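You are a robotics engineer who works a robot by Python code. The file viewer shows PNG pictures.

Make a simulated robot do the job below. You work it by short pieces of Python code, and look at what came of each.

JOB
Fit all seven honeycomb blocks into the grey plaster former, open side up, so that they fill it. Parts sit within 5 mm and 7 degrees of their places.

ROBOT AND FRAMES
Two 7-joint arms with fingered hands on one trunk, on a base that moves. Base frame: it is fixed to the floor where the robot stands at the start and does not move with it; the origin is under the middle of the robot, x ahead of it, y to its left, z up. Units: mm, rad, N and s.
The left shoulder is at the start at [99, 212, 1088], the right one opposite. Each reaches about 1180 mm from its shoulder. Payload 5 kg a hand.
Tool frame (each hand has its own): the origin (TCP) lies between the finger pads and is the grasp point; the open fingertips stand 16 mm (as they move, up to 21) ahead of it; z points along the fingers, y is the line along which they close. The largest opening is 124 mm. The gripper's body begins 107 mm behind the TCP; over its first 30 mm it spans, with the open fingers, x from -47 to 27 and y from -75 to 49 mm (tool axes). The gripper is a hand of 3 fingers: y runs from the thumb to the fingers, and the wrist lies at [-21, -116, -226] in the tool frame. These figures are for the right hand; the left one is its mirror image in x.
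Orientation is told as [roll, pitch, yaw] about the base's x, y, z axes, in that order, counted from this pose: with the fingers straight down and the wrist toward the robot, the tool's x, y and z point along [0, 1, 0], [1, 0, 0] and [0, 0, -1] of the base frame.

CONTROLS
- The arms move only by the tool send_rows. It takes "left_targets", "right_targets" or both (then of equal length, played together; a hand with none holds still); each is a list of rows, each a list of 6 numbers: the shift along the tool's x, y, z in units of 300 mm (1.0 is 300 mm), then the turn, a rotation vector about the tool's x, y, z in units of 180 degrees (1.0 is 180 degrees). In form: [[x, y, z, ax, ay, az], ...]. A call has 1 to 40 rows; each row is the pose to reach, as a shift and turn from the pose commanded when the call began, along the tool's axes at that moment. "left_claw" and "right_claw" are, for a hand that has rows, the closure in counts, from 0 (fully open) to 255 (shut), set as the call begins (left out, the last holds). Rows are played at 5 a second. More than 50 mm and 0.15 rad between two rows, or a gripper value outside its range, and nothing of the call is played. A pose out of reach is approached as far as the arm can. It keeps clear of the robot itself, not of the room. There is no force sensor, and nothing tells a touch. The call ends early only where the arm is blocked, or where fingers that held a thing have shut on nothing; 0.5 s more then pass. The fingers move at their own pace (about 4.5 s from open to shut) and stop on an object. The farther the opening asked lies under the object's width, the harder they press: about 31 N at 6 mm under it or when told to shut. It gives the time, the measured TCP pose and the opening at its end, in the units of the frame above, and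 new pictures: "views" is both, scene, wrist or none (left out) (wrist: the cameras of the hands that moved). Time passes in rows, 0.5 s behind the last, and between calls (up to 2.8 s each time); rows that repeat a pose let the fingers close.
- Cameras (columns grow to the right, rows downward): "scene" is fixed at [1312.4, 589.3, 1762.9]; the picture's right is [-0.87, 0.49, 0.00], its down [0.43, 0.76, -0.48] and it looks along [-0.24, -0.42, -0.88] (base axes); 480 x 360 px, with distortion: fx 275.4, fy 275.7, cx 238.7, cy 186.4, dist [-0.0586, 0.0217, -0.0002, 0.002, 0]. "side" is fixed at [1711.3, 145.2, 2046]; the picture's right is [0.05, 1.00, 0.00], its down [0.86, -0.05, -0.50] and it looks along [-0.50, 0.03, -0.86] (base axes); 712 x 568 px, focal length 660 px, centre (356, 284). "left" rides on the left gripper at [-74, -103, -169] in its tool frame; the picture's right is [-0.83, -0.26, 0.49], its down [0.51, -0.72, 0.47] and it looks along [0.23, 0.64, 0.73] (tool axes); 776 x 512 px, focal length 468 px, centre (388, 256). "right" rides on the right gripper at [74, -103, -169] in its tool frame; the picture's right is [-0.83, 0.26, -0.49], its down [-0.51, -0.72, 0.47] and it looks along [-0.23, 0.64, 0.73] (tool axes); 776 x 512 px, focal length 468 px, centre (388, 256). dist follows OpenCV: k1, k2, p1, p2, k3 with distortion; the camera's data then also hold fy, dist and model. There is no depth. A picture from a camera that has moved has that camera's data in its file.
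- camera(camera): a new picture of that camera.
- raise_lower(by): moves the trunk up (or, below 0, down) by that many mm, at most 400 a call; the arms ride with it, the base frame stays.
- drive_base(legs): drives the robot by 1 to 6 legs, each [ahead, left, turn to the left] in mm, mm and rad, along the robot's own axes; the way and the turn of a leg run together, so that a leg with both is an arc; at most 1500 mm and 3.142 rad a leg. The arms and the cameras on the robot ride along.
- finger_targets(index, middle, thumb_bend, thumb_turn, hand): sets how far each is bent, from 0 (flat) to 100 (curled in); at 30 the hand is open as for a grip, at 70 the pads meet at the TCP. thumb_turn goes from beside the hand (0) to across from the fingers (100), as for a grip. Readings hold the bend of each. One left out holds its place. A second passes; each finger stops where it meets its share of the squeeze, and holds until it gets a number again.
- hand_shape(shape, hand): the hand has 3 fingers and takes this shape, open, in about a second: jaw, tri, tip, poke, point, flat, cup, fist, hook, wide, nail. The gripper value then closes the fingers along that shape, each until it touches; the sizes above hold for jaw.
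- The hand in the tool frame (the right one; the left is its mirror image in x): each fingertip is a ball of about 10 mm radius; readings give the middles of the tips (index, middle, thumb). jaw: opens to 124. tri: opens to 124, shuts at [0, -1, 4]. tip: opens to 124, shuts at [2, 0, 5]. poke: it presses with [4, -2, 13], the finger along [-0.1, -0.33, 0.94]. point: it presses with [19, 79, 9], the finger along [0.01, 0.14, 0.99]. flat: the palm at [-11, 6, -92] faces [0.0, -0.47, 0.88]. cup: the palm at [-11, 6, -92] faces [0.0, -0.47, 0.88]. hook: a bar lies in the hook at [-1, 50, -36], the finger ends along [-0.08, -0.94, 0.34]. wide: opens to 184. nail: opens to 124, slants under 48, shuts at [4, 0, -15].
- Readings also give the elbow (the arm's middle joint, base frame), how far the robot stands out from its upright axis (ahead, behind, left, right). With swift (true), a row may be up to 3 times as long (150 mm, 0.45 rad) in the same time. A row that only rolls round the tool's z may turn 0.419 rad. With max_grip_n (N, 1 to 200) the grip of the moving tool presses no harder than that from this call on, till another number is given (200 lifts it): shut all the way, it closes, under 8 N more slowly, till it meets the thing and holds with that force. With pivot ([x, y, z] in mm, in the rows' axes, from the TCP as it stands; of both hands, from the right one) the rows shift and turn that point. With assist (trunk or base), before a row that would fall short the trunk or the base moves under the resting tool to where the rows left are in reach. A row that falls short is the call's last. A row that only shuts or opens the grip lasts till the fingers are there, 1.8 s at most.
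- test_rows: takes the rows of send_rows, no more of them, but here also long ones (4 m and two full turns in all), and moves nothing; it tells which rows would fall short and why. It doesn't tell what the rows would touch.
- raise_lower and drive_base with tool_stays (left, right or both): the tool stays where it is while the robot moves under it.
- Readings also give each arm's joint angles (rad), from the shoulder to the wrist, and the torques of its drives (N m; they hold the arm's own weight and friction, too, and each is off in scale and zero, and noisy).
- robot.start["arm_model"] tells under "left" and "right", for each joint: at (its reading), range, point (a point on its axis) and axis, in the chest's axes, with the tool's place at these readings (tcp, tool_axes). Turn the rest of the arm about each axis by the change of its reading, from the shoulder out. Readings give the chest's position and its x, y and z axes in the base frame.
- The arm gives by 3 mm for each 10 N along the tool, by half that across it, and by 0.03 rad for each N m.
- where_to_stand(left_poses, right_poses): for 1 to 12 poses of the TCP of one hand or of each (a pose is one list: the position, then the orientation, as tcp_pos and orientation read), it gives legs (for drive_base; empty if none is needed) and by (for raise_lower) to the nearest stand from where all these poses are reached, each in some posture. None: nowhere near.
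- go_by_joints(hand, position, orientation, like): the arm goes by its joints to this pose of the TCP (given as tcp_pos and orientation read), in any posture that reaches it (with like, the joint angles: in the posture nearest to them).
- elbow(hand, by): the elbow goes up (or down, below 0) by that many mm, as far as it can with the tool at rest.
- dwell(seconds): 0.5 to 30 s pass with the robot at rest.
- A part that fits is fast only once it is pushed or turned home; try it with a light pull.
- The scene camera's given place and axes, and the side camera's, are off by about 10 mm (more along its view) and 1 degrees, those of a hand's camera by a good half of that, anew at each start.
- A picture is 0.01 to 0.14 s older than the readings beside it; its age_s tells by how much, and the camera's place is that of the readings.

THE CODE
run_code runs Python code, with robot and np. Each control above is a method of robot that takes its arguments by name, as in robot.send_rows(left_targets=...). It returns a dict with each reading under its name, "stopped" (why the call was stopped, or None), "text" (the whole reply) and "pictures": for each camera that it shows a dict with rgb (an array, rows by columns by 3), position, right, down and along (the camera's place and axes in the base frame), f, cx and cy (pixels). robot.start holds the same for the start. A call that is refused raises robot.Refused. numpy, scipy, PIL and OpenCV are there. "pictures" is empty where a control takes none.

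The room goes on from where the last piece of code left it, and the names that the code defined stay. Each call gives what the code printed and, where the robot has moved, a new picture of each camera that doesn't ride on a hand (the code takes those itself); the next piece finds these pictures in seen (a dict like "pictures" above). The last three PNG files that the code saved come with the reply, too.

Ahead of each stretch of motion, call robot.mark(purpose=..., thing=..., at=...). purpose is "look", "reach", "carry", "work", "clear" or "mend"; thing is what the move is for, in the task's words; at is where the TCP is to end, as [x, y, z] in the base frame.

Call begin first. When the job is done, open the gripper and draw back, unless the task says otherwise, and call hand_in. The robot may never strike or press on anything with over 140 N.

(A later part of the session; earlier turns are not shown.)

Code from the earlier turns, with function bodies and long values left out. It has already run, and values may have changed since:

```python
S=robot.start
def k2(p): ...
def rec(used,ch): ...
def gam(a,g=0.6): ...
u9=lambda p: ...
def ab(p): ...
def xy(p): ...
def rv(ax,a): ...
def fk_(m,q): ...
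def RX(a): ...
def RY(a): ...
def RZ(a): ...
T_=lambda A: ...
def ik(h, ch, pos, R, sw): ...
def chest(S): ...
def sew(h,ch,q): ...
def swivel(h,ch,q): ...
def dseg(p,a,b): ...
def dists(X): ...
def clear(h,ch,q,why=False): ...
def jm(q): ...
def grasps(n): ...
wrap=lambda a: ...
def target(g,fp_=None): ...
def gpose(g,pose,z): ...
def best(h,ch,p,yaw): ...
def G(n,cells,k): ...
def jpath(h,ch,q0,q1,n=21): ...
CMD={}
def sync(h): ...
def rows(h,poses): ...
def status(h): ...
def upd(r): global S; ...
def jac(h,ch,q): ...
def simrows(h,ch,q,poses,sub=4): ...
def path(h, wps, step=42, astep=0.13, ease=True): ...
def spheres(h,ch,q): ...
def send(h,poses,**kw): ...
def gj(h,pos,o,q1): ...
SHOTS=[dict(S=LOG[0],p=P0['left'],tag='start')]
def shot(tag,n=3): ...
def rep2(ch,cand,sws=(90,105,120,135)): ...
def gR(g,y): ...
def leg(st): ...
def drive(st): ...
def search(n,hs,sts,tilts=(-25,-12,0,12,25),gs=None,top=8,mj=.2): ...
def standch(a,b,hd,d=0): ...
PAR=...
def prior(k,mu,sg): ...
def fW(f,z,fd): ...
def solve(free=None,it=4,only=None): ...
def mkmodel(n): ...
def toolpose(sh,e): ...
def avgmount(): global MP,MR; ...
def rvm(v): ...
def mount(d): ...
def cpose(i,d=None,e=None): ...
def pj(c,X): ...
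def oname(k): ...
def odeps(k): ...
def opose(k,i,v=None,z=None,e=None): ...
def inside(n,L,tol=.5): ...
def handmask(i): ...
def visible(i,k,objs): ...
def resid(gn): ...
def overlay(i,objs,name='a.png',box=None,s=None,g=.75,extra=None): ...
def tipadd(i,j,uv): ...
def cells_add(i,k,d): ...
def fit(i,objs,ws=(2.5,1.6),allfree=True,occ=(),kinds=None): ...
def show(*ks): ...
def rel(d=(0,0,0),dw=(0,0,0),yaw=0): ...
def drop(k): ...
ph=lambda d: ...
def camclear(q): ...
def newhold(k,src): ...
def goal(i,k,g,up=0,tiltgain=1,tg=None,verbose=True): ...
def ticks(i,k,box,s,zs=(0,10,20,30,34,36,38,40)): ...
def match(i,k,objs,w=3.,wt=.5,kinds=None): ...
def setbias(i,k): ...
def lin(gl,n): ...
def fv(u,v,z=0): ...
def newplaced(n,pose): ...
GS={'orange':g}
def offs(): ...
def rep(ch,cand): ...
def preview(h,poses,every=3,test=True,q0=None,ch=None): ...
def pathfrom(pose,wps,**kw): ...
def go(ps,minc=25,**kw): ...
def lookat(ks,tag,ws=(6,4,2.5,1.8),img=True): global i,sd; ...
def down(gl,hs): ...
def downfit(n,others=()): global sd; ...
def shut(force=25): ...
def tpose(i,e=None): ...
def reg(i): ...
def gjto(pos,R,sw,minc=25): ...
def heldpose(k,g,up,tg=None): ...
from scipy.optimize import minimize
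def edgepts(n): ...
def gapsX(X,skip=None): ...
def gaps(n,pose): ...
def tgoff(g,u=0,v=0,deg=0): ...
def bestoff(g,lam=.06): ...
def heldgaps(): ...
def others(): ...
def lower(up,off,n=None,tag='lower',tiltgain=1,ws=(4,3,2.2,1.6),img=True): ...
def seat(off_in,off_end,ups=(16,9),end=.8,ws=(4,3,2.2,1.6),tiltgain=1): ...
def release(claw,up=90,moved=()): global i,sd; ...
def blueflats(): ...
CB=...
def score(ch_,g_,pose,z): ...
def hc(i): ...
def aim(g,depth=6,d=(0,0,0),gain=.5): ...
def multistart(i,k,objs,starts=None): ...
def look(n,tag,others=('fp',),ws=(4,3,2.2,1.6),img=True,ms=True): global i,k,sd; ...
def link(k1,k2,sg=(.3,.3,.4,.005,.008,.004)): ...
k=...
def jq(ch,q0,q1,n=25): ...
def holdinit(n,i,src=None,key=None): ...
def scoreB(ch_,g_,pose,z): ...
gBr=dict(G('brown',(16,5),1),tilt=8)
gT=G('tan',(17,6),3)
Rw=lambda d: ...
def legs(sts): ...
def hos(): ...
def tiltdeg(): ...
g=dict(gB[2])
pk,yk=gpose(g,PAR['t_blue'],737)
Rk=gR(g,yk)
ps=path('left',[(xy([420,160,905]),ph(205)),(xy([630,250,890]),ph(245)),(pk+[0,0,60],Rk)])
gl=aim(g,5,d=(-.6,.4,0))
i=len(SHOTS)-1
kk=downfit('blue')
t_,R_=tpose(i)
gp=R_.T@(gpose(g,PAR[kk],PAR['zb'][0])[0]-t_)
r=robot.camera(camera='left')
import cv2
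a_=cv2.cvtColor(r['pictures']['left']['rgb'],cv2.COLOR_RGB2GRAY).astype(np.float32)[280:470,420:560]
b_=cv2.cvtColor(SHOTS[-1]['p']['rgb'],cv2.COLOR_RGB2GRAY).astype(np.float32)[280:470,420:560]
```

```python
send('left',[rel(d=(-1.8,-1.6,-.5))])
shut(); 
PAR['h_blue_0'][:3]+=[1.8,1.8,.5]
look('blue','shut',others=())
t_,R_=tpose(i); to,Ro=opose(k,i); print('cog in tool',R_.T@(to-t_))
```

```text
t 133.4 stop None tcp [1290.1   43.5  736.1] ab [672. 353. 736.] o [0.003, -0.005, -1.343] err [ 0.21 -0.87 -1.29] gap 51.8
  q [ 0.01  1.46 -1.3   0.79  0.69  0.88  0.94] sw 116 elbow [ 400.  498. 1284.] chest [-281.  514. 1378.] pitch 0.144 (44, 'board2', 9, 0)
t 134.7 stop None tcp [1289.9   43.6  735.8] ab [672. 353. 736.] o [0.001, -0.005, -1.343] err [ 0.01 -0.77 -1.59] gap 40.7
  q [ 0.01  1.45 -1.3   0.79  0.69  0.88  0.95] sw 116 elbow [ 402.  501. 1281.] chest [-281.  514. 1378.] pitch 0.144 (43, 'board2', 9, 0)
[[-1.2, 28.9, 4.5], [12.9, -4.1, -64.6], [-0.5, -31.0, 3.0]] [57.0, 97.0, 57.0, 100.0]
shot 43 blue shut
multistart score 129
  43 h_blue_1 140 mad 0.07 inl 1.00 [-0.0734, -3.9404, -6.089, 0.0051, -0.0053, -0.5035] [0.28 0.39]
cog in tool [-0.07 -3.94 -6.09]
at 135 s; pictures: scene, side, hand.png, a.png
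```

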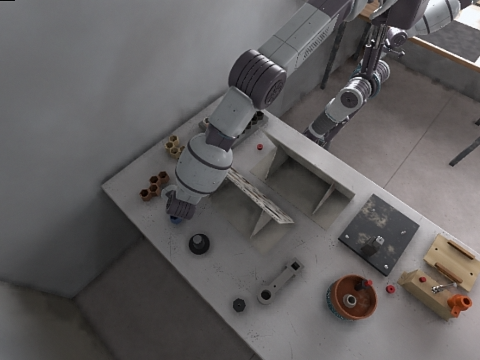

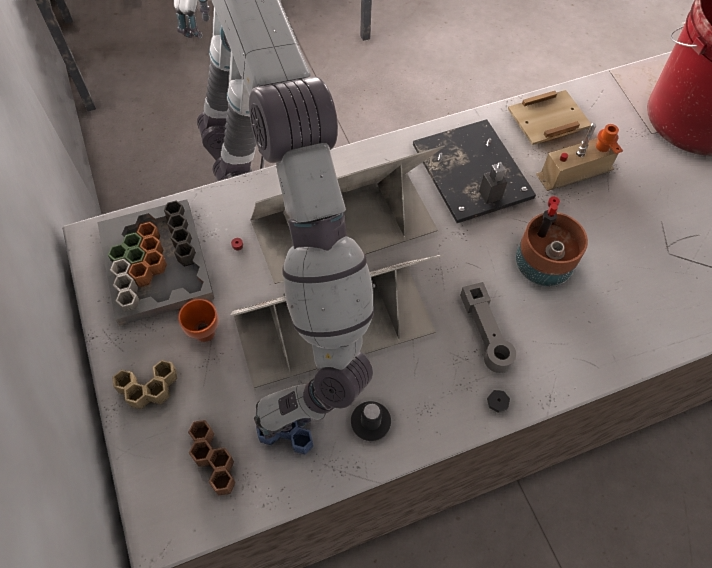

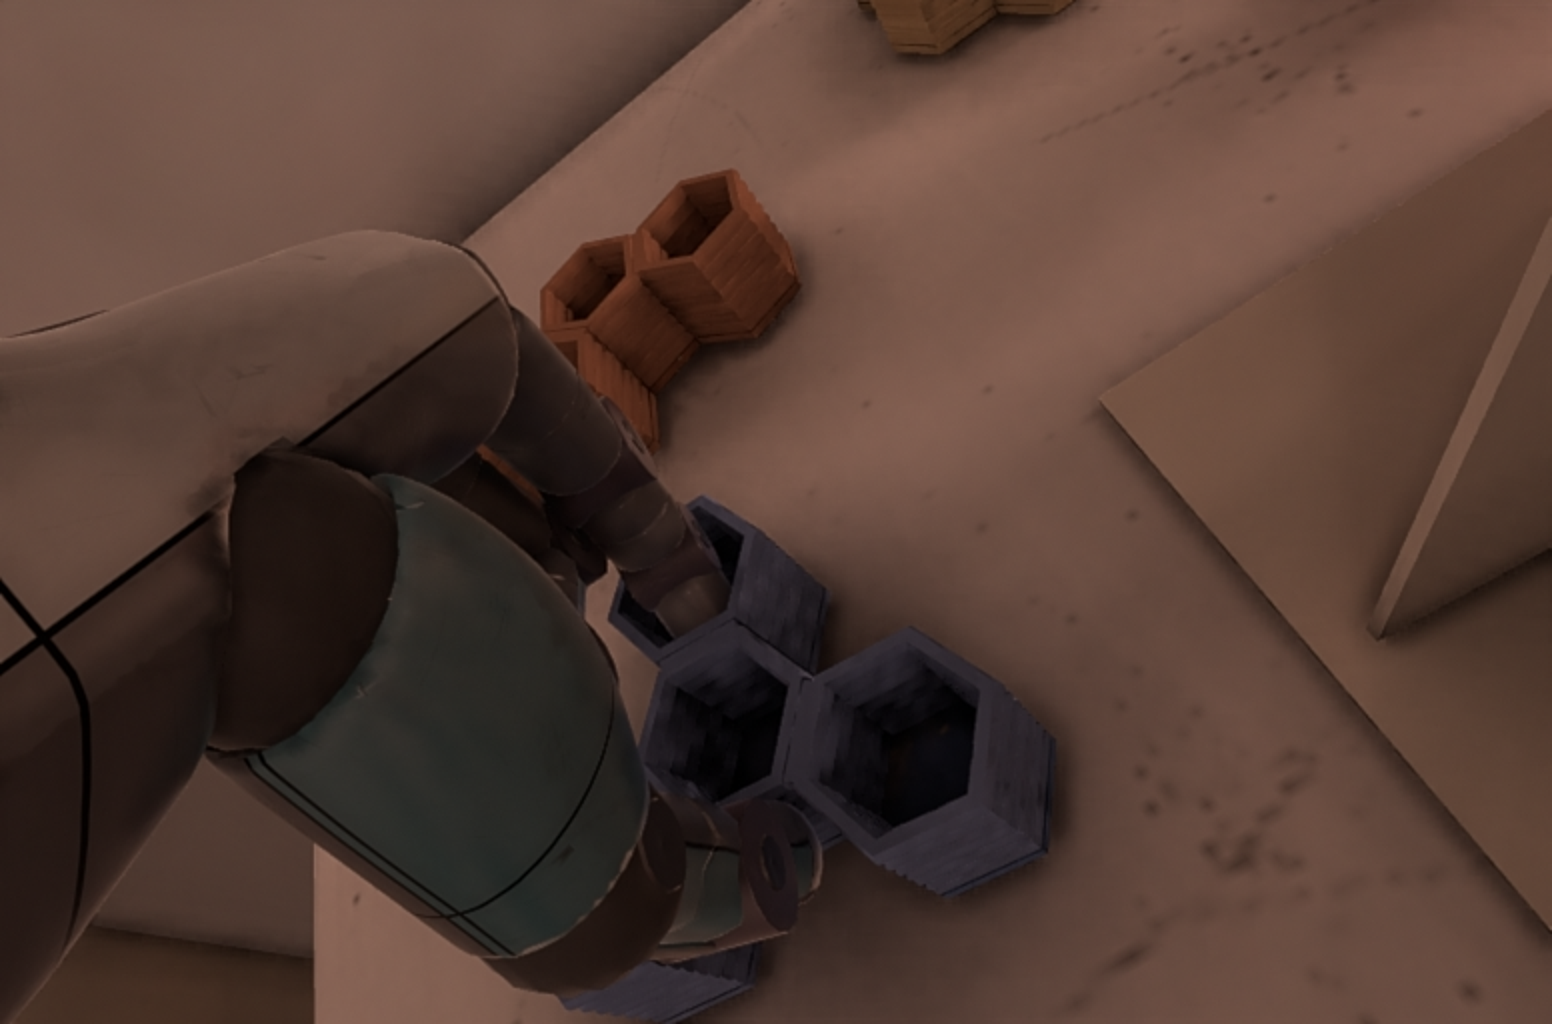

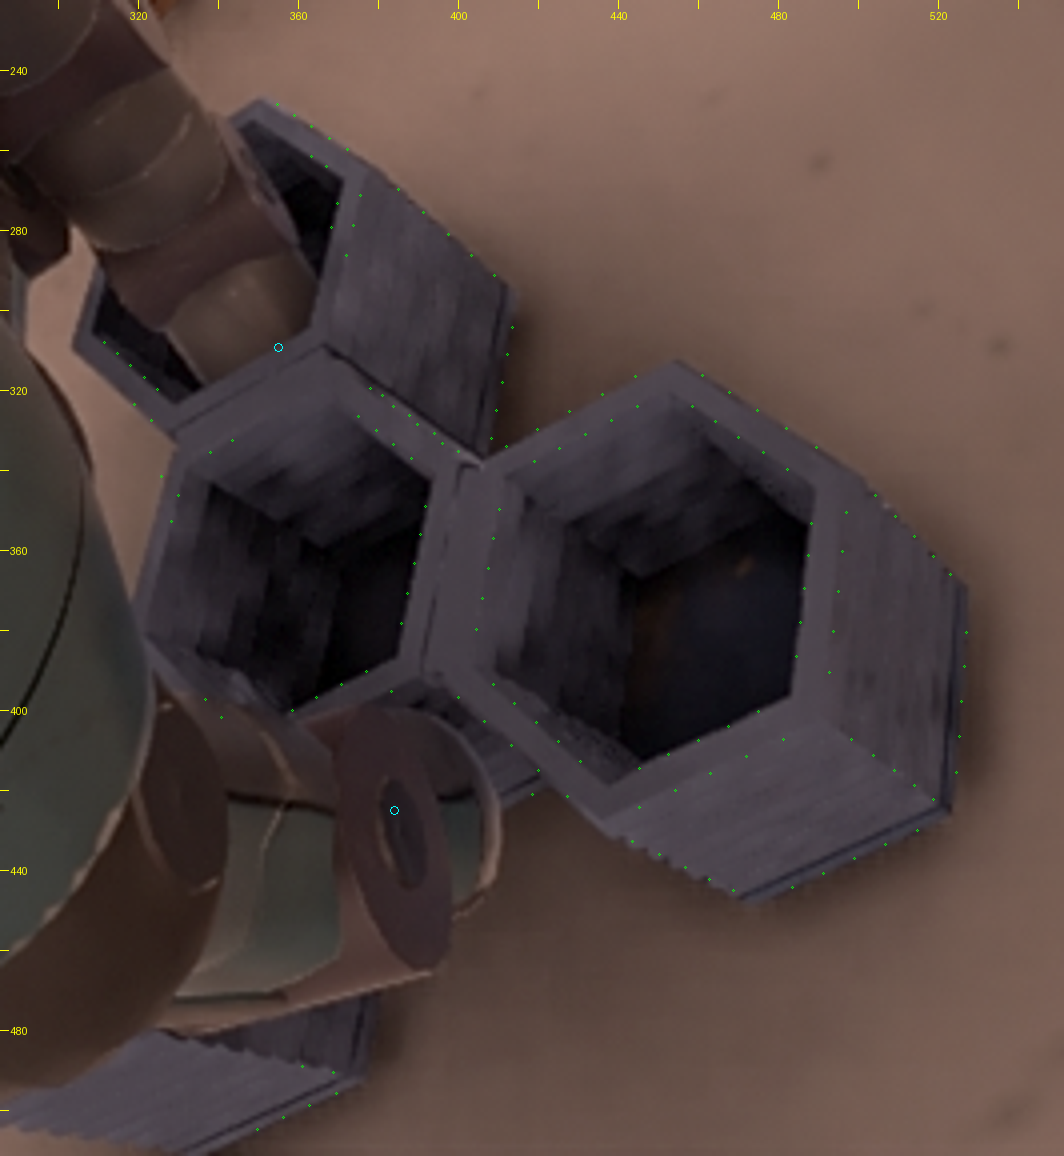

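```python
bo=bestoff(g); hp=heldpose(k,g,50,tgoff(g,*bo))
ps=path('left',[(CMD['left'][0]+[0,0,35],CMD['left'][1]),(xy([635,255,880]),ph(247)),(xy([420,175,900]),ph(208)),(xy([250,213,855]),ph(182)),hp])
Q=preview('left',ps,2)
robot.mark(purpose='carry',thing='blue honeycomb block',at=heldpose(k,g,0)[0].tolist())
if jm(Q).min()>.15:
    go(ps,minc=40)
    look('blue','hover',others(),ws=(6,4,3,2.2,1.6)); goal(i,k,g); heldgaps(); bo=bestoff(g); offs()
```

```text
best off [ 0.   -0.08 -0.4 ] {'wall': 1.1, 'orange': 1.1, 'black': 1.9}
0 [672. 354. 760.] phi -95 [-0.01  1.52 -1.31  0.86  0.73  0.87  0.93] sw 117 (63, 'board2', 9) jm 0.83 cam 110
2 [661. 323. 832.] phi -100 [-0.01  1.67 -1.28  1.03  0.68  0.87  0.92] sw 118 (53, 'board2', 16) jm 0.90 cam 110
4 [637. 260. 878.] phi -112 [ 0.    1.73 -1.13  1.08  0.41  0.9   0.99] sw 110 (78, 'board2', 16) jm 0.83 cam 109
6 [581. 209. 891.] phi -126 [-0.01  1.75 -0.97  1.17  0.17  0.91  1.  ] sw 103 (68, 'board2', 20) jm 0.81 cam 109
8 [504. 182. 897.] phi -138 [-0.02  1.8  -0.88  1.35  0.02  0.87  0.97] sw 100 (66, 'board2', 16) jm 0.77 cam 110
10 [423. 175. 900.] phi -151 [-0.04  1.84 -0.81  1.53 -0.11  0.83  0.93] sw 100 (87, 'board2', 16) jm 0.73 cam 111
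12 [343. 189. 890.] phi -165 [-0.09  1.86 -0.75  1.71 -0.25  0.77  0.89] sw 100 (116, 'board2', 16) jm 0.71 cam 111
14 [267. 208. 865.] phi -176 [-0.19  1.83 -0.64  1.84 -0.43  0.7   0.93] sw 100 (117, 'funnel', 19) jm 0.67 cam 111
16 [222. 222. 812.] phi 179 [-0.36  1.7  -0.45  1.87 -0.69  0.67  1.05] sw 96 (98, 'funnel', 19) jm 0.65 cam 111
17 [216. 225. 797.] phi 179 [-0.39  1.64 -0.4   1.86 -0.78  0.69  1.1 ] sw 93 (94, 'funnel', 19) jm 0.66 cam 111
worst (49, 'board2', 16, 1) n 18 jm 0.63 cam 109
every row is in reach
t 138.8 stop None tcp [ 896.1 -219.1  795.8] ab [217. 224. 796.] o [0.006, -0.002, -2.854] err [ 0.95 -0.22 -1.01] gap 40.0
  q [-0.38  1.63 -0.4   1.85 -0.79  0.7   1.11] sw 92 elbow [ 407.  459. 1369.] chest [-282.  513. 1377.] pitch 0.144 (93, 'funnel', 19, 0)
shot 44 blue hover
multistart score 115
  44 h_blue_2 140 mad 0.14 inl 0.99 [-0.0847, -3.8542, -6.1606, 0.0046, -0.0044, -0.5047] [0.29 0.4 ]
  44 fp 102 mad 0.18 inl 0.93 [747.5642, -222.354, 0.2742] [0.13 0.17]
  44 p_black_1 207 mad 0.10 inl 1.00 [746.7868, -222.2561, 0.2741] [0.22 0.25]
block off (former axes) [ 1.83 -1.39] height over seat 49.0 rot deg [0.01 0.21 0.29]
foot gaps {'wall': 1.3, 'orange': -0.4, 'black': 2.3} foot over floor 48.7..49.2 torques [11.68, 31.66, 8.69, 0.38, 0.61, 0.21, 0.16]
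best off [-0.01 -0.07 -0.4 ] {'wall': 1.1, 'orange': 1.1, 'black': 2.0}
   orange off [0.36 1.38] deg -0.40
   green off [-0.83  0.79] deg 0.44
   black off [-0.72  0.3 ] deg -0.01
   white off [-0.31 -0.65] deg -0.08
at 139 s; pictures: scene, side, hand.png, a.png
```

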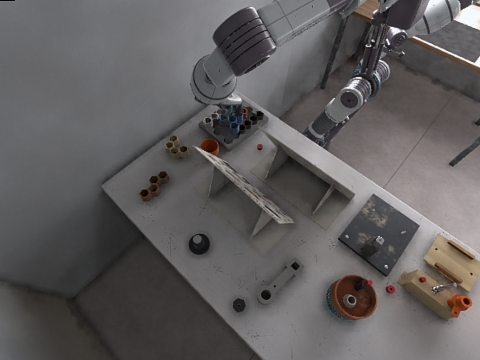

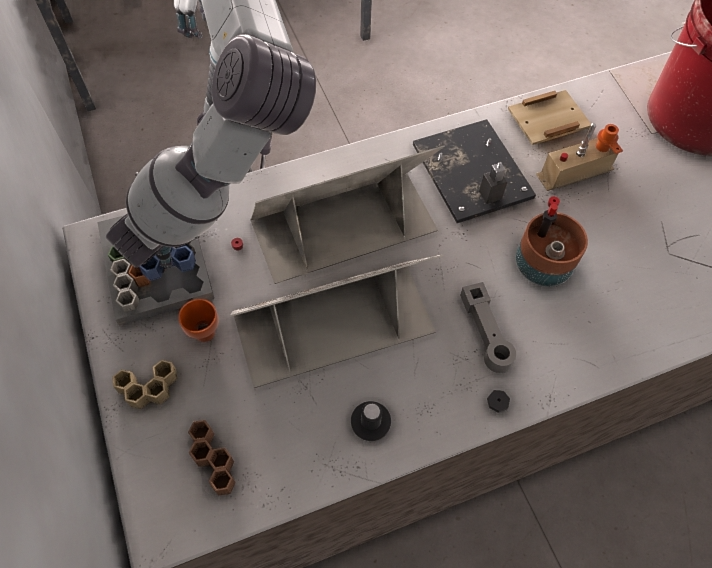

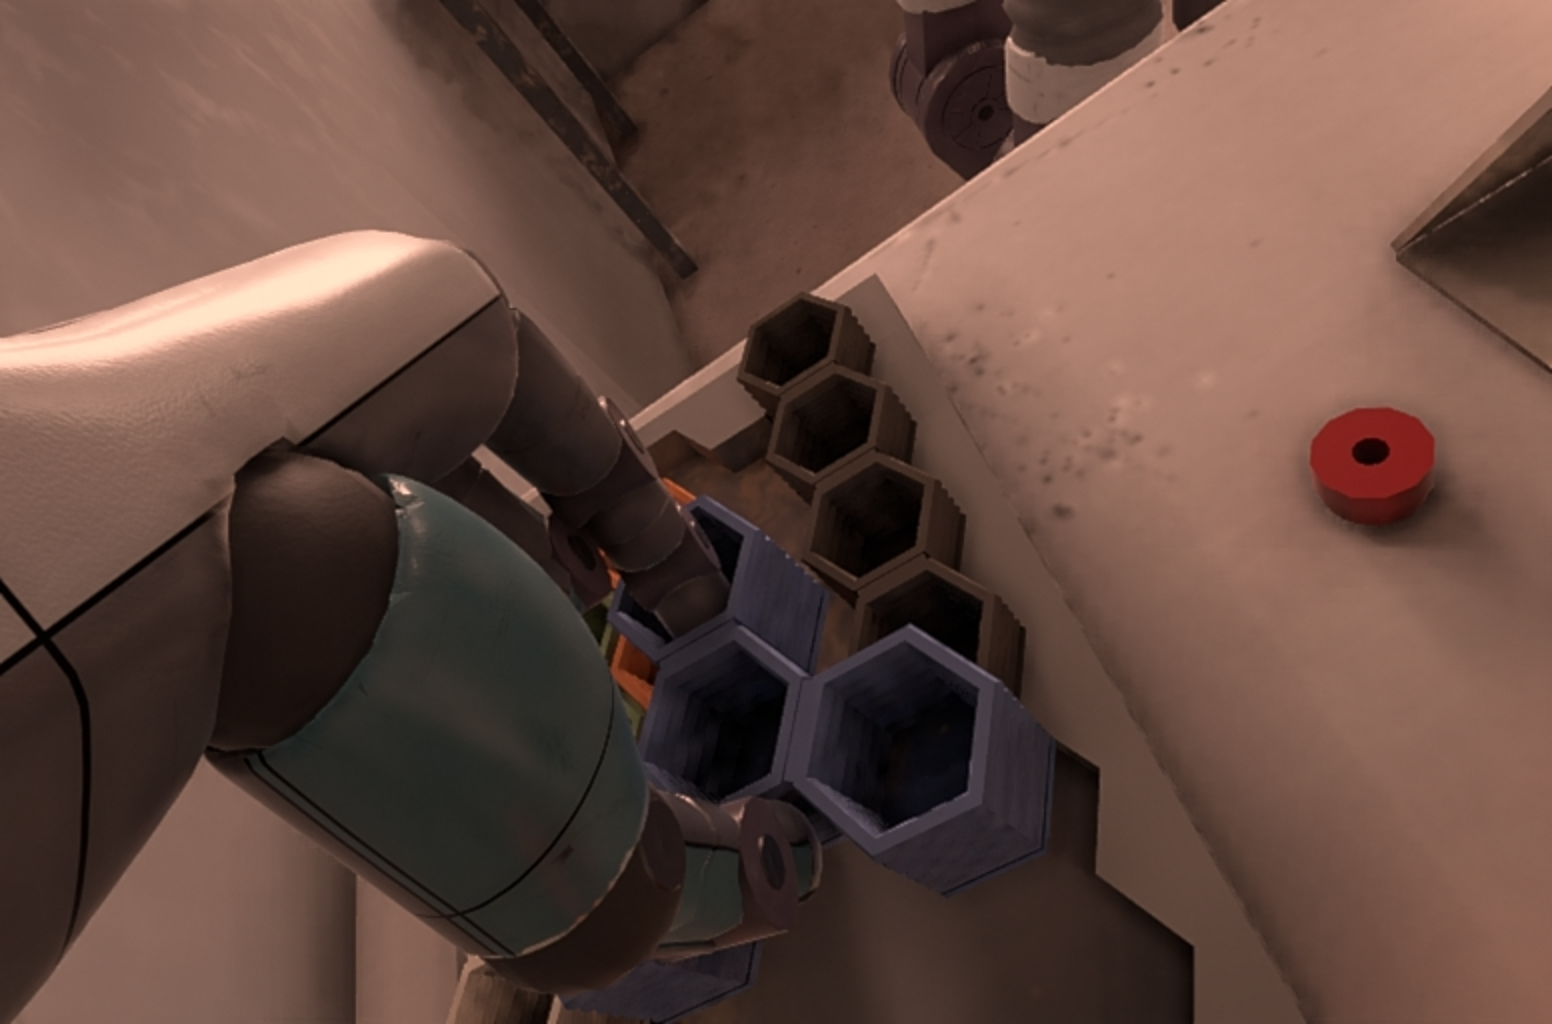

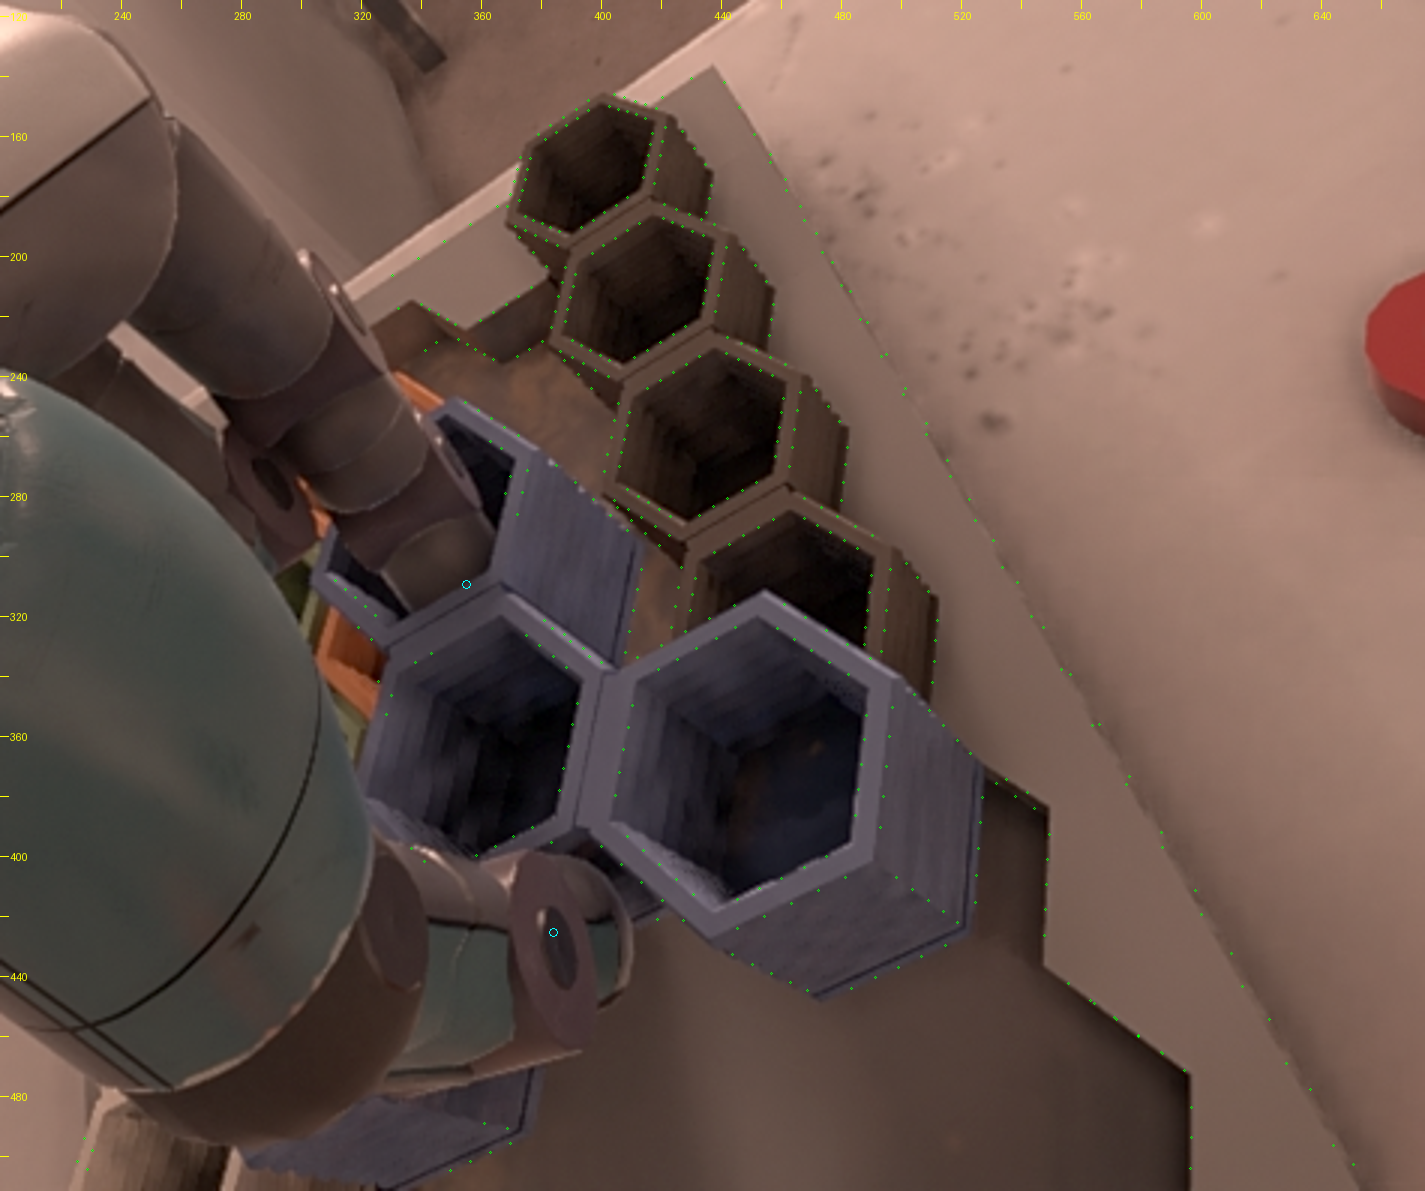

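```python
def bestoff2(g,lam=.15):
    f=lambda x:-min([v for m,v in gaps(g['n'],tgoff(g,*x)).items() if m!='wall'],default=12)+lam*(x[0]**2+x[1]**2+2*x[2]**2)
    r=min((minimize(f,x0,method='Nelder-Mead',options=dict(initial_simplex=x0+np.r_[np.zeros((1,3)),np.eye(3)*.7])) for x0 in (np.zeros(3),np.ones(3)*.5,-np.ones(3)*.5)),key=lambda r:r.fun)
    print('best off (no wall)',r.x,{m:round(v,1) for m,v in gaps(g['n'],tgoff(g,*r.x)).items()}); return r.x
def steps(lst,tag='lower',tiltgain=1,ws=(4,3,2.2,1.6)):
    ps=[goal(i,k,g,u,tiltgain,tgoff(g,*o),False) for u,o in lst]
    go(ps,minc=12); look(g['n'],tag,others(),ws); goal(i,k,g); heldgaps()
b2=bestoff2(g)
steps([(45,b2),(41,b2),(36,b2)])
if hos()<37.5 and tiltdeg()<1.5:
    steps([(29,(b2+bo)/2),(22,bo)])
```

```text
best off (no wall) [ 0.29  0.47 -0.23] {'wall': 0.5, 'orange': 1.6, 'black': 1.6}
t 139.9 stop None tcp [ 894.5 -217.6  781. ] ab [216. 226. 781.] o [0.006, -0.002, -2.854] err [ 1.29 -0.09 -2.85] gap 40.0
  q [-0.38  1.59 -0.38  1.84 -0.85  0.71  1.14] sw 90 elbow [ 409.  468. 1353.] chest [-281.  513. 1377.] pitch 0.144 (89, 'funnel', 19, 0)
shot 45 blue lower
multistart score 113
  45 h_blue_3 137 mad 0.13 inl 0.99 [-0.1397, -3.868, -6.1335, 0.0055, -0.0075, -0.5049] [0.29 0.39]
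  45 fp 97 mad 0.15 inl 0.89 [747.5987, -222.3057, 0.274] [0.12 0.17]
  45 p_black_1 200 mad 0.09 inl 1.00 [746.8209, -222.1868, 0.2743] [0.2  0.23]
  45 p_white_0 7 mad 0.16 inl 1.00 [989.0059, -306.3029, -2.8692] [0.24 0.31]
block off (former axes) [-0.86  1.6 ] height over seat 36.3 rot deg [-0.15  0.15  0.23]
foot gaps {'wall': -0.6, 'orange': 1.0, 'black': 1.1} foot over floor 36.1..36.5 torques [11.31, 31.24, 9.43, 0.45, 0.55, 0.29, 0.2]
t 140.6 stop None tcp [ 894.8 -219.   769. ] ab [215. 225. 769.] o [0.002, -0.016, -2.854] err [ 0.28 -0.15 -0.54] gap 40.0
  q [-0.35  1.51 -0.37  1.8  -0.92  0.77  1.18] sw 85 elbow [ 407.  485. 1323.] chest [-281.  513. 1377.] pitch 0.144 (82, 'funnel', 19, 0)
shot 46 blue lower
multistart score 113
  46 h_blue_4 134 mad 0.15 inl 0.99 [-0.1565, -3.9485, -6.285, 0.0054, -0.0138, -0.5046] [0.29 0.39]
  46 fp 94 mad 0.15 inl 0.96 [747.5928, -222.3065, 0.274] [0.12 0.17]
  46 p_black_1 210 mad 0.09 inl 1.00 [746.7739, -222.1896, 0.2745] [0.19 0.22]
  46 p_white_0 16 mad 0.15 inl 1.00 [988.9913, -306.2933, -2.8696] [0.24 0.31]
block off (former axes) [-0.46 -0.74] height over seat 22.2 rot deg [-0.46 -0.8   0.25]
foot gaps {'wall': 1.3, 'orange': 0.2, 'black': 2.6} foot over floor 21.2..23.1 torques [10.74, 31.79, 9.89, 1.44, 0.73, 0.0, 0.18]
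at 141 s; pictures: scene, side, hand.png, a.png
```

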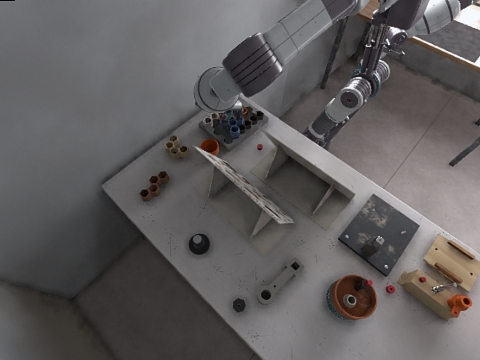

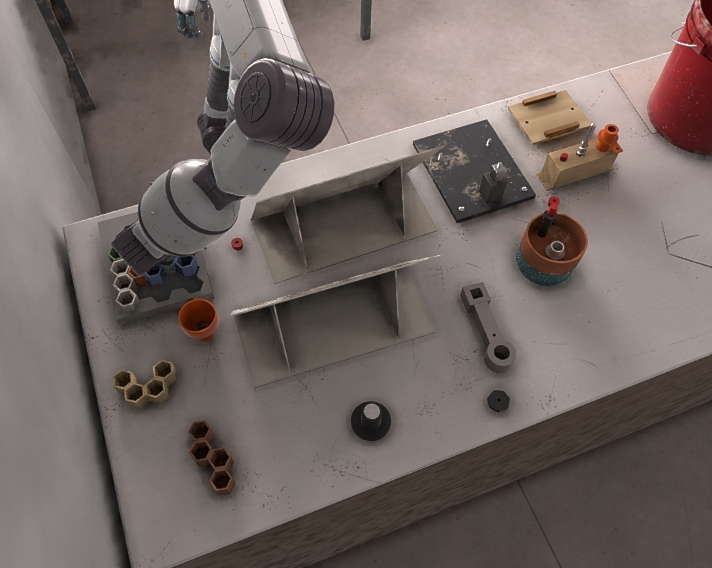

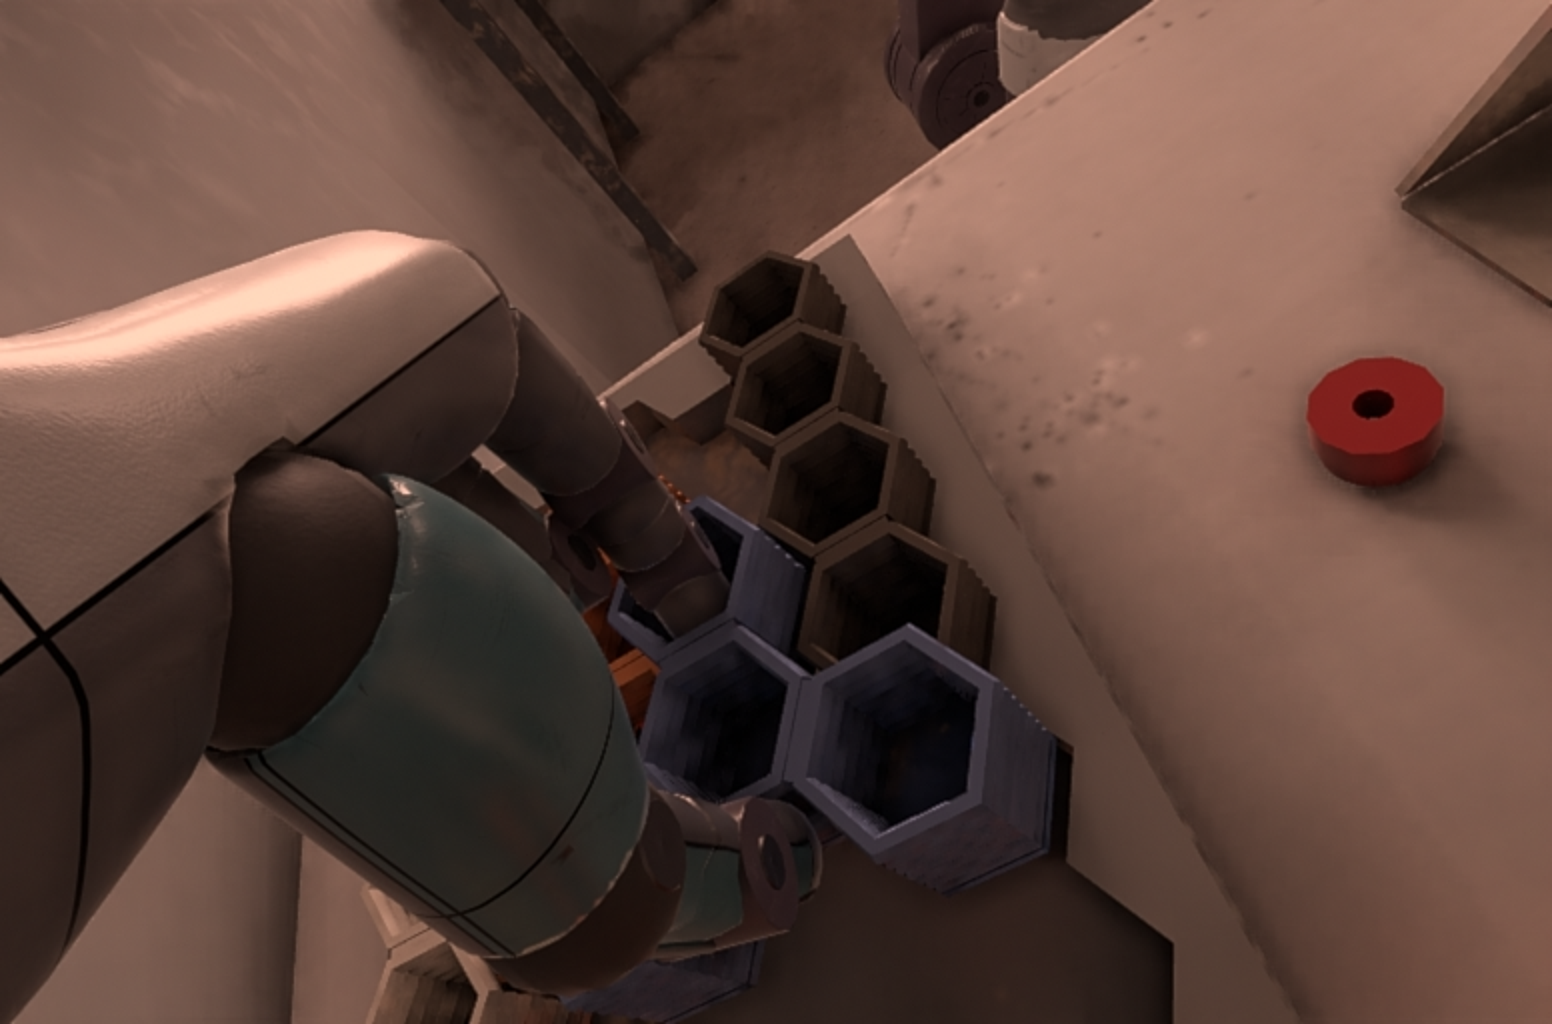

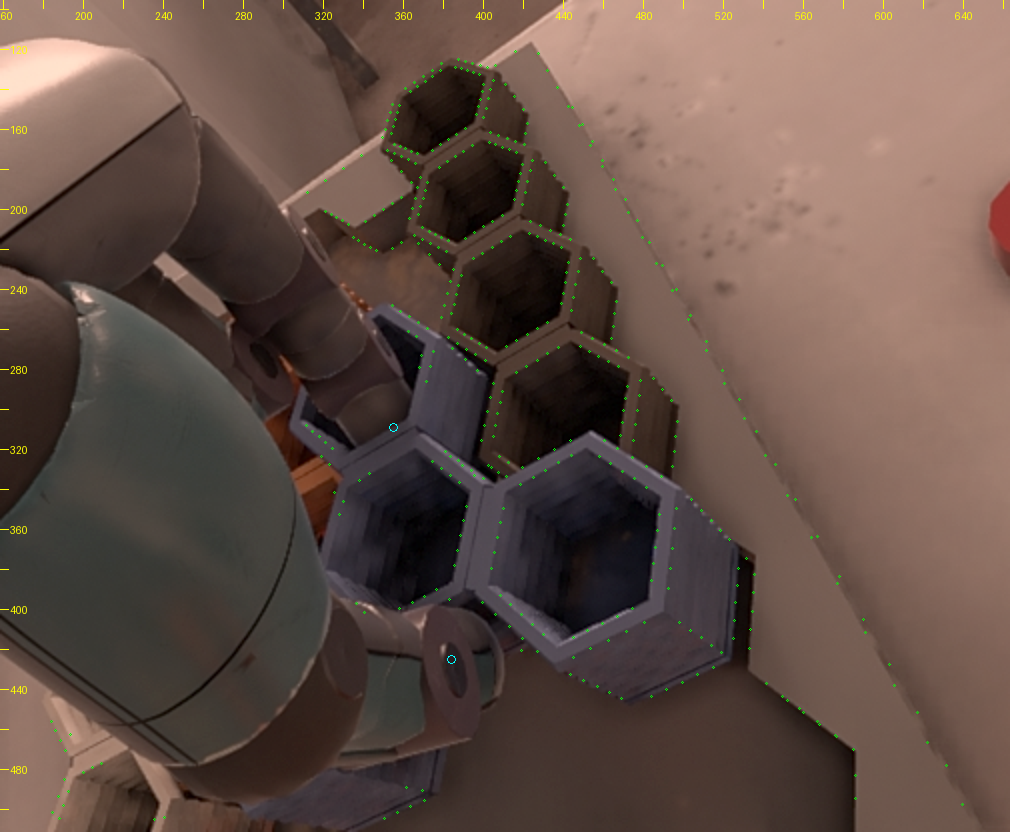

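```python
o1=(-.2,-.7,-.3)
steps([(18,o1),(13,o1),(7,o1),(3.5,o1),(1.3,o1)],'seat',tiltgain=.6)
```

```text
t 141.9 stop None tcp [ 895.1 -219.5  747.4] ab [216. 224. 747.] o [0.012, -0.006, -2.853] err [ 0.46 -0.83 -1.2 ] gap 40.0
  q [-0.32  1.45 -0.38  1.77 -1.    0.79  1.2 ] sw 82 elbow [ 405.  495. 1296.] chest [-281.  513. 1377.] pitch 0.144 (80, 'funnel', 19, 0)
shot 47 blue seat
multistart score 87
  47 h_blue_5 109 mad 0.15 inl 0.98 [-0.1879, -3.9651, -6.265, 0.0083, -0.0119, -0.5055] [0.42 0.67]
  47 fp 96 mad 0.11 inl 0.95 [747.6222, -222.285, 0.2739] [0.12 0.16]
  47 p_black_1 227 mad 0.10 inl 0.99 [746.8019, -222.1795, 0.2747] [0.18 0.21]
  47 p_white_0 36 mad 0.28 inl 1.00 [988.997, -306.2678, -2.8699] [0.22 0.3 ]
block off (former axes) [-0.65 -0.42] height over seat 1.8 rot deg [0.02 0.18 0.22]
foot gaps {'wall': 1.3, 'orange': 0.3, 'black': 2.7} foot over floor 1.6..1.9 torques [9.51, 32.06, 9.61, 1.71, 0.65, 0.09, 0.22]
at 142 s; pictures: scene, side, hand.png, a.png
```

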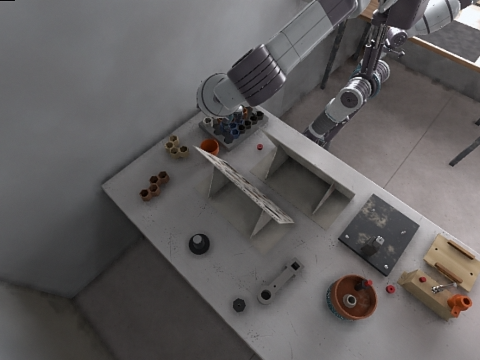

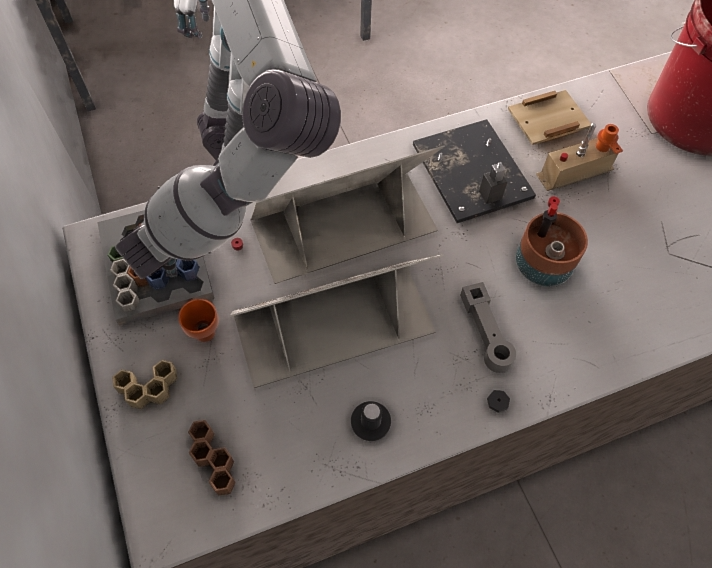

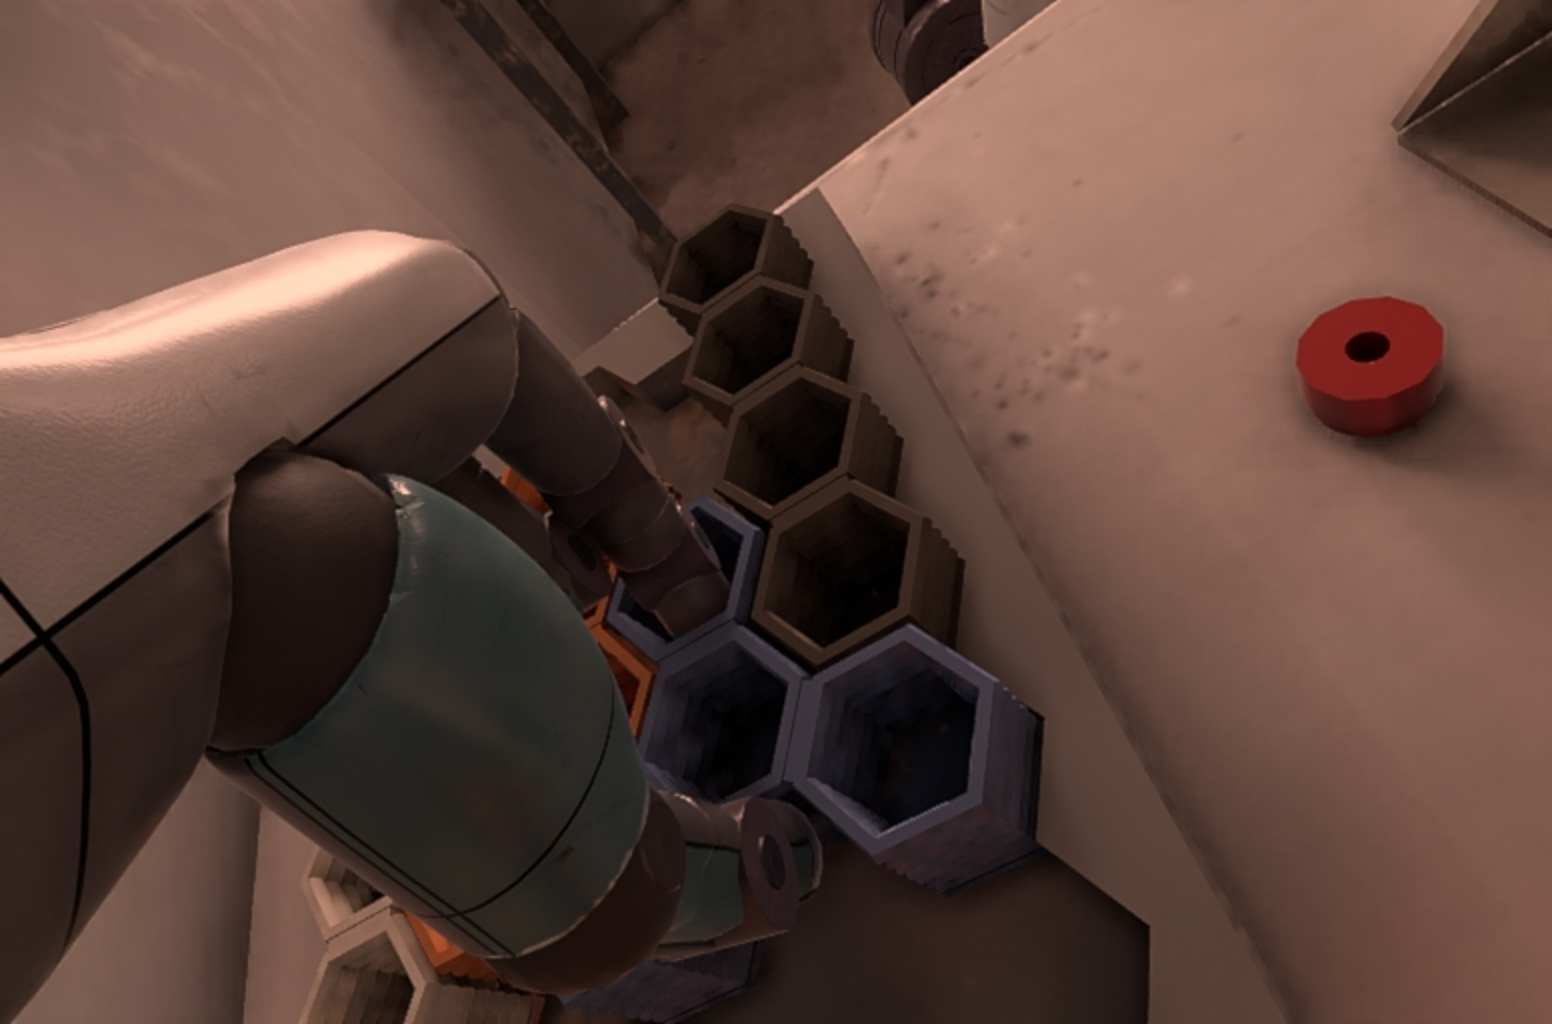

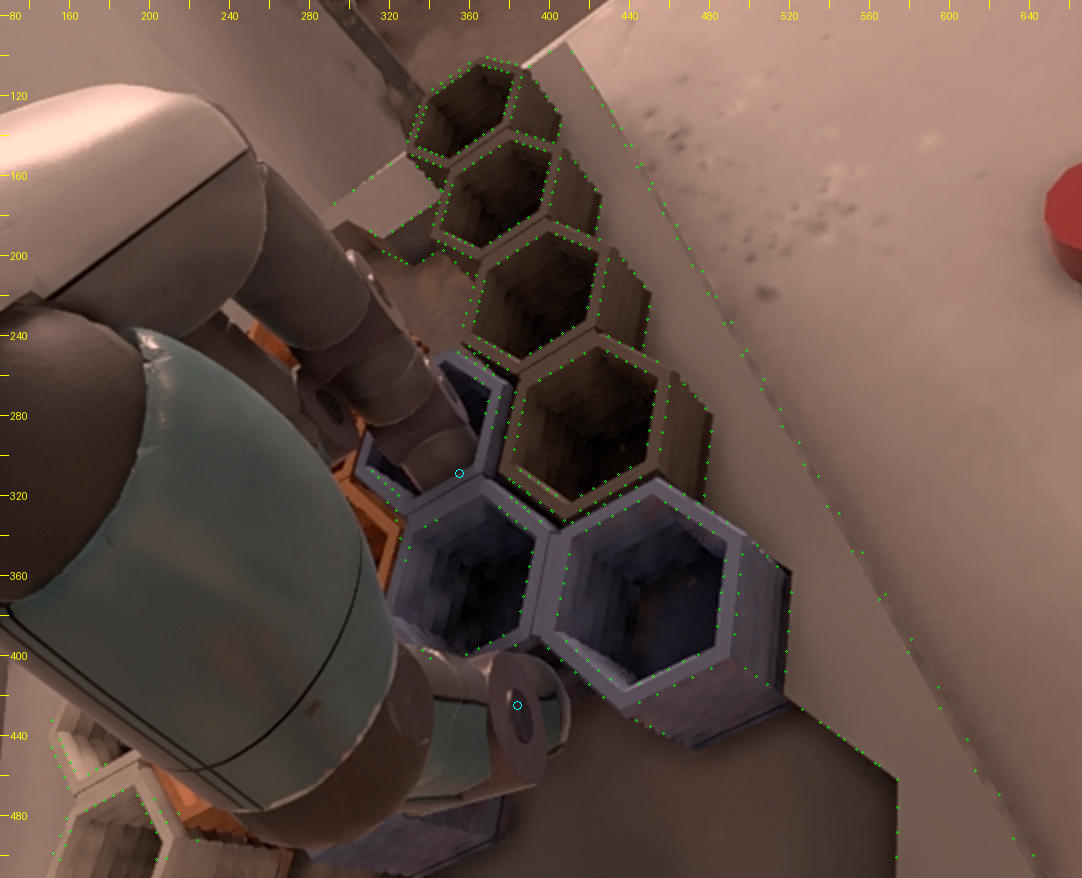

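```python
bestoff(gT); bestoff2(gT); bestoff(gBr)
ch=chest(S)
rep(ch,[dict(c,tilt=t) for c in CB['tan'] for t in (0,7)])
rep(ch,[dict(c,tilt=t) for c in CB['brown'][4:] for t in (0,7)])
```

```text
best off [ 0.33  0.31 -0.  ] {'wall': 1.0, 'orange': 1.0, 'green': 1.0, 'black': 1.9}
best off (no wall) [-0.15  1.11  0.04] {'wall': 0.1, 'orange': 1.5, 'green': 1.5, 'black': 1.5}
best off [0. 0. 0.] {'wall': 1.1, 'orange': 2.2, 'white': 2.8}
tan    (17, 6)    3   0  |  -65 -----1334444......... -.....3344........... |   87 .........33333....... .........33333.......
tan    (17, 6)    3   7  |  -65 -----0355555......... -.....355............ |   87 ........233333....... ........233333.......
tan    (6, 17)    3   0  |  114 ..................... .......------........ |  -92 1799632334569........ 17...................
tan    (6, 17)    3   7  |  114 ..................... .......-------....... |  -92 0799732444579........ .....................
tan    (11, 7)    3   0  | -125 --------01........... --------01234........ |   27 -.................... -..........999.......
tan    (11, 7)    3   7  | -125 --------01........... --------01234........ |   27 ..................... ...........777.......
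tan    (7, 11)    3   0  |   54 .....--------........ ......-------........ | -152 cccc10-01368......... cccc10-01368.........
tan    (7, 11)    3   7  |   54 ......-------........ ......-------........ | -152 ccc321001356......... ccc321001356.........
brown  (10, 21)   1   0  | far |  -92 0-------02........... 0---....0............
brown  (10, 21)   1   7  | far |  -92 210-----013.......... 210-...-.............
brown  (10, 21)   4   0  |   17 --------01234........ ......--01234........ |  -92 0-------02........... 0---....0............
brown  (10, 21)   4   7  |   17 ----000123456........ ......0123456........ |  -92 210-----013.......... 210-...-.............
brown  (21, 10)   1   0  |   17 -------001234........ ......-001234........ |   87 ........33333........ ........33333........
brown  (21, 10)   1   7  |   17 ----000122356........ ......0122356........ |   87 ..................... ........33333........
brown  (21, 10)   4   0  | far |   87 ........33333........ ........33333........
brown  (21, 10)   4   7  | far |   87 ..................... ........33333........
brown  (16, 5)    1   0  |   17 --------01234........ ......--01234........ |   87 .........5555........ ........55555........
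brown  (16, 5)    1   7  |   17 ----000123456........ ......0123456........ |   87 ..................... ........4444.........
brown  (16, 5)    4   0  | far |   87 .........5555........ ........55555........
brown  (16, 5)    4   7  | far |   87 ..................... ........4444.........
brown  (5, 16)    1   0  | far |  -92 --------0............ -----...0............
brown  (5, 16)    1   7  | far |  -92 10------0............ 10--.................
brown  (5, 16)    4   0  |   17 -------001234........ ......-001234........ |  -92 --------0............ -----...0............
brown  (5, 16)    4   7  |   17 ----000122356........ ......0122356........ |  -92 10------0............ 10--.................
at 142 s; pictures: none, as the robot has not moved
```

```python
release(151)
```

```text
t 143.4 stop None tcp [ 895.  -219.4  747.4] ab [215. 224. 747.] o [0.012, -0.006, -2.853] err [ 0.36 -0.73 -1.2 ] gap 51.2
  q [-0.32  1.45 -0.38  1.77 -1.    0.79  1.2 ] sw 82 elbow [ 405.  495. 1296.] chest [-281.  513. 1377.] pitch 0.144 (80, 'funnel', 19, 0)
[[-1.4, 34.0, 5.1], [12.6, -5.4, -58.9], [0.5, -37.4, 3.1]]
t 145.3 stop None tcp [ 894.4 -219.7  840.3] ab [215. 224. 840.] o [0.012, -0.006, -2.853] err [-0.24 -1.03  1.7 ] gap 51.5
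  q [-0.31  1.79 -0.53  1.93 -0.57  0.64  0.97] sw 100 elbow [ 401.  430. 1438.] chest [-282.  514. 1377.] pitch 0.144 (116, 'board1', 16, 0)
shot 48 blue placed
  48 fp 114 mad 0.18 inl 0.92 [747.6124, -222.278, 0.2741] [0.12 0.16]
  48 p_orange_4 99 mad 0.27 inl 0.89 [917.8619, -287.6515, 2.3724] [0.35 0.45]
  48 p_green_3 47 mad 0.05 inl 1.00 [836.7871, -310.0879, -0.7663] [0.42 0.41]
  48 p_black_2 236 mad 0.09 inl 0.99 [746.6795, -222.14, 0.2744] [0.27 0.31]
  48 p_blue_0 196 mad 0.14 inl 0.98 [897.6186, -219.0867, -0.7734] [0.26 0.23]
   orange off [-0.91 -0.08] deg 0.23
   green off [-0.84  0.6 ] deg 0.39
   black off [-0.86  0.41] deg 0.02
   white off [-0.35 -0.59] deg -0.13
   blue off [-1.73 -1.15] deg -0.01
zp [752.78] +- [0.44]
at 145 s; pictures: scene, side, hand.png, a.png
```

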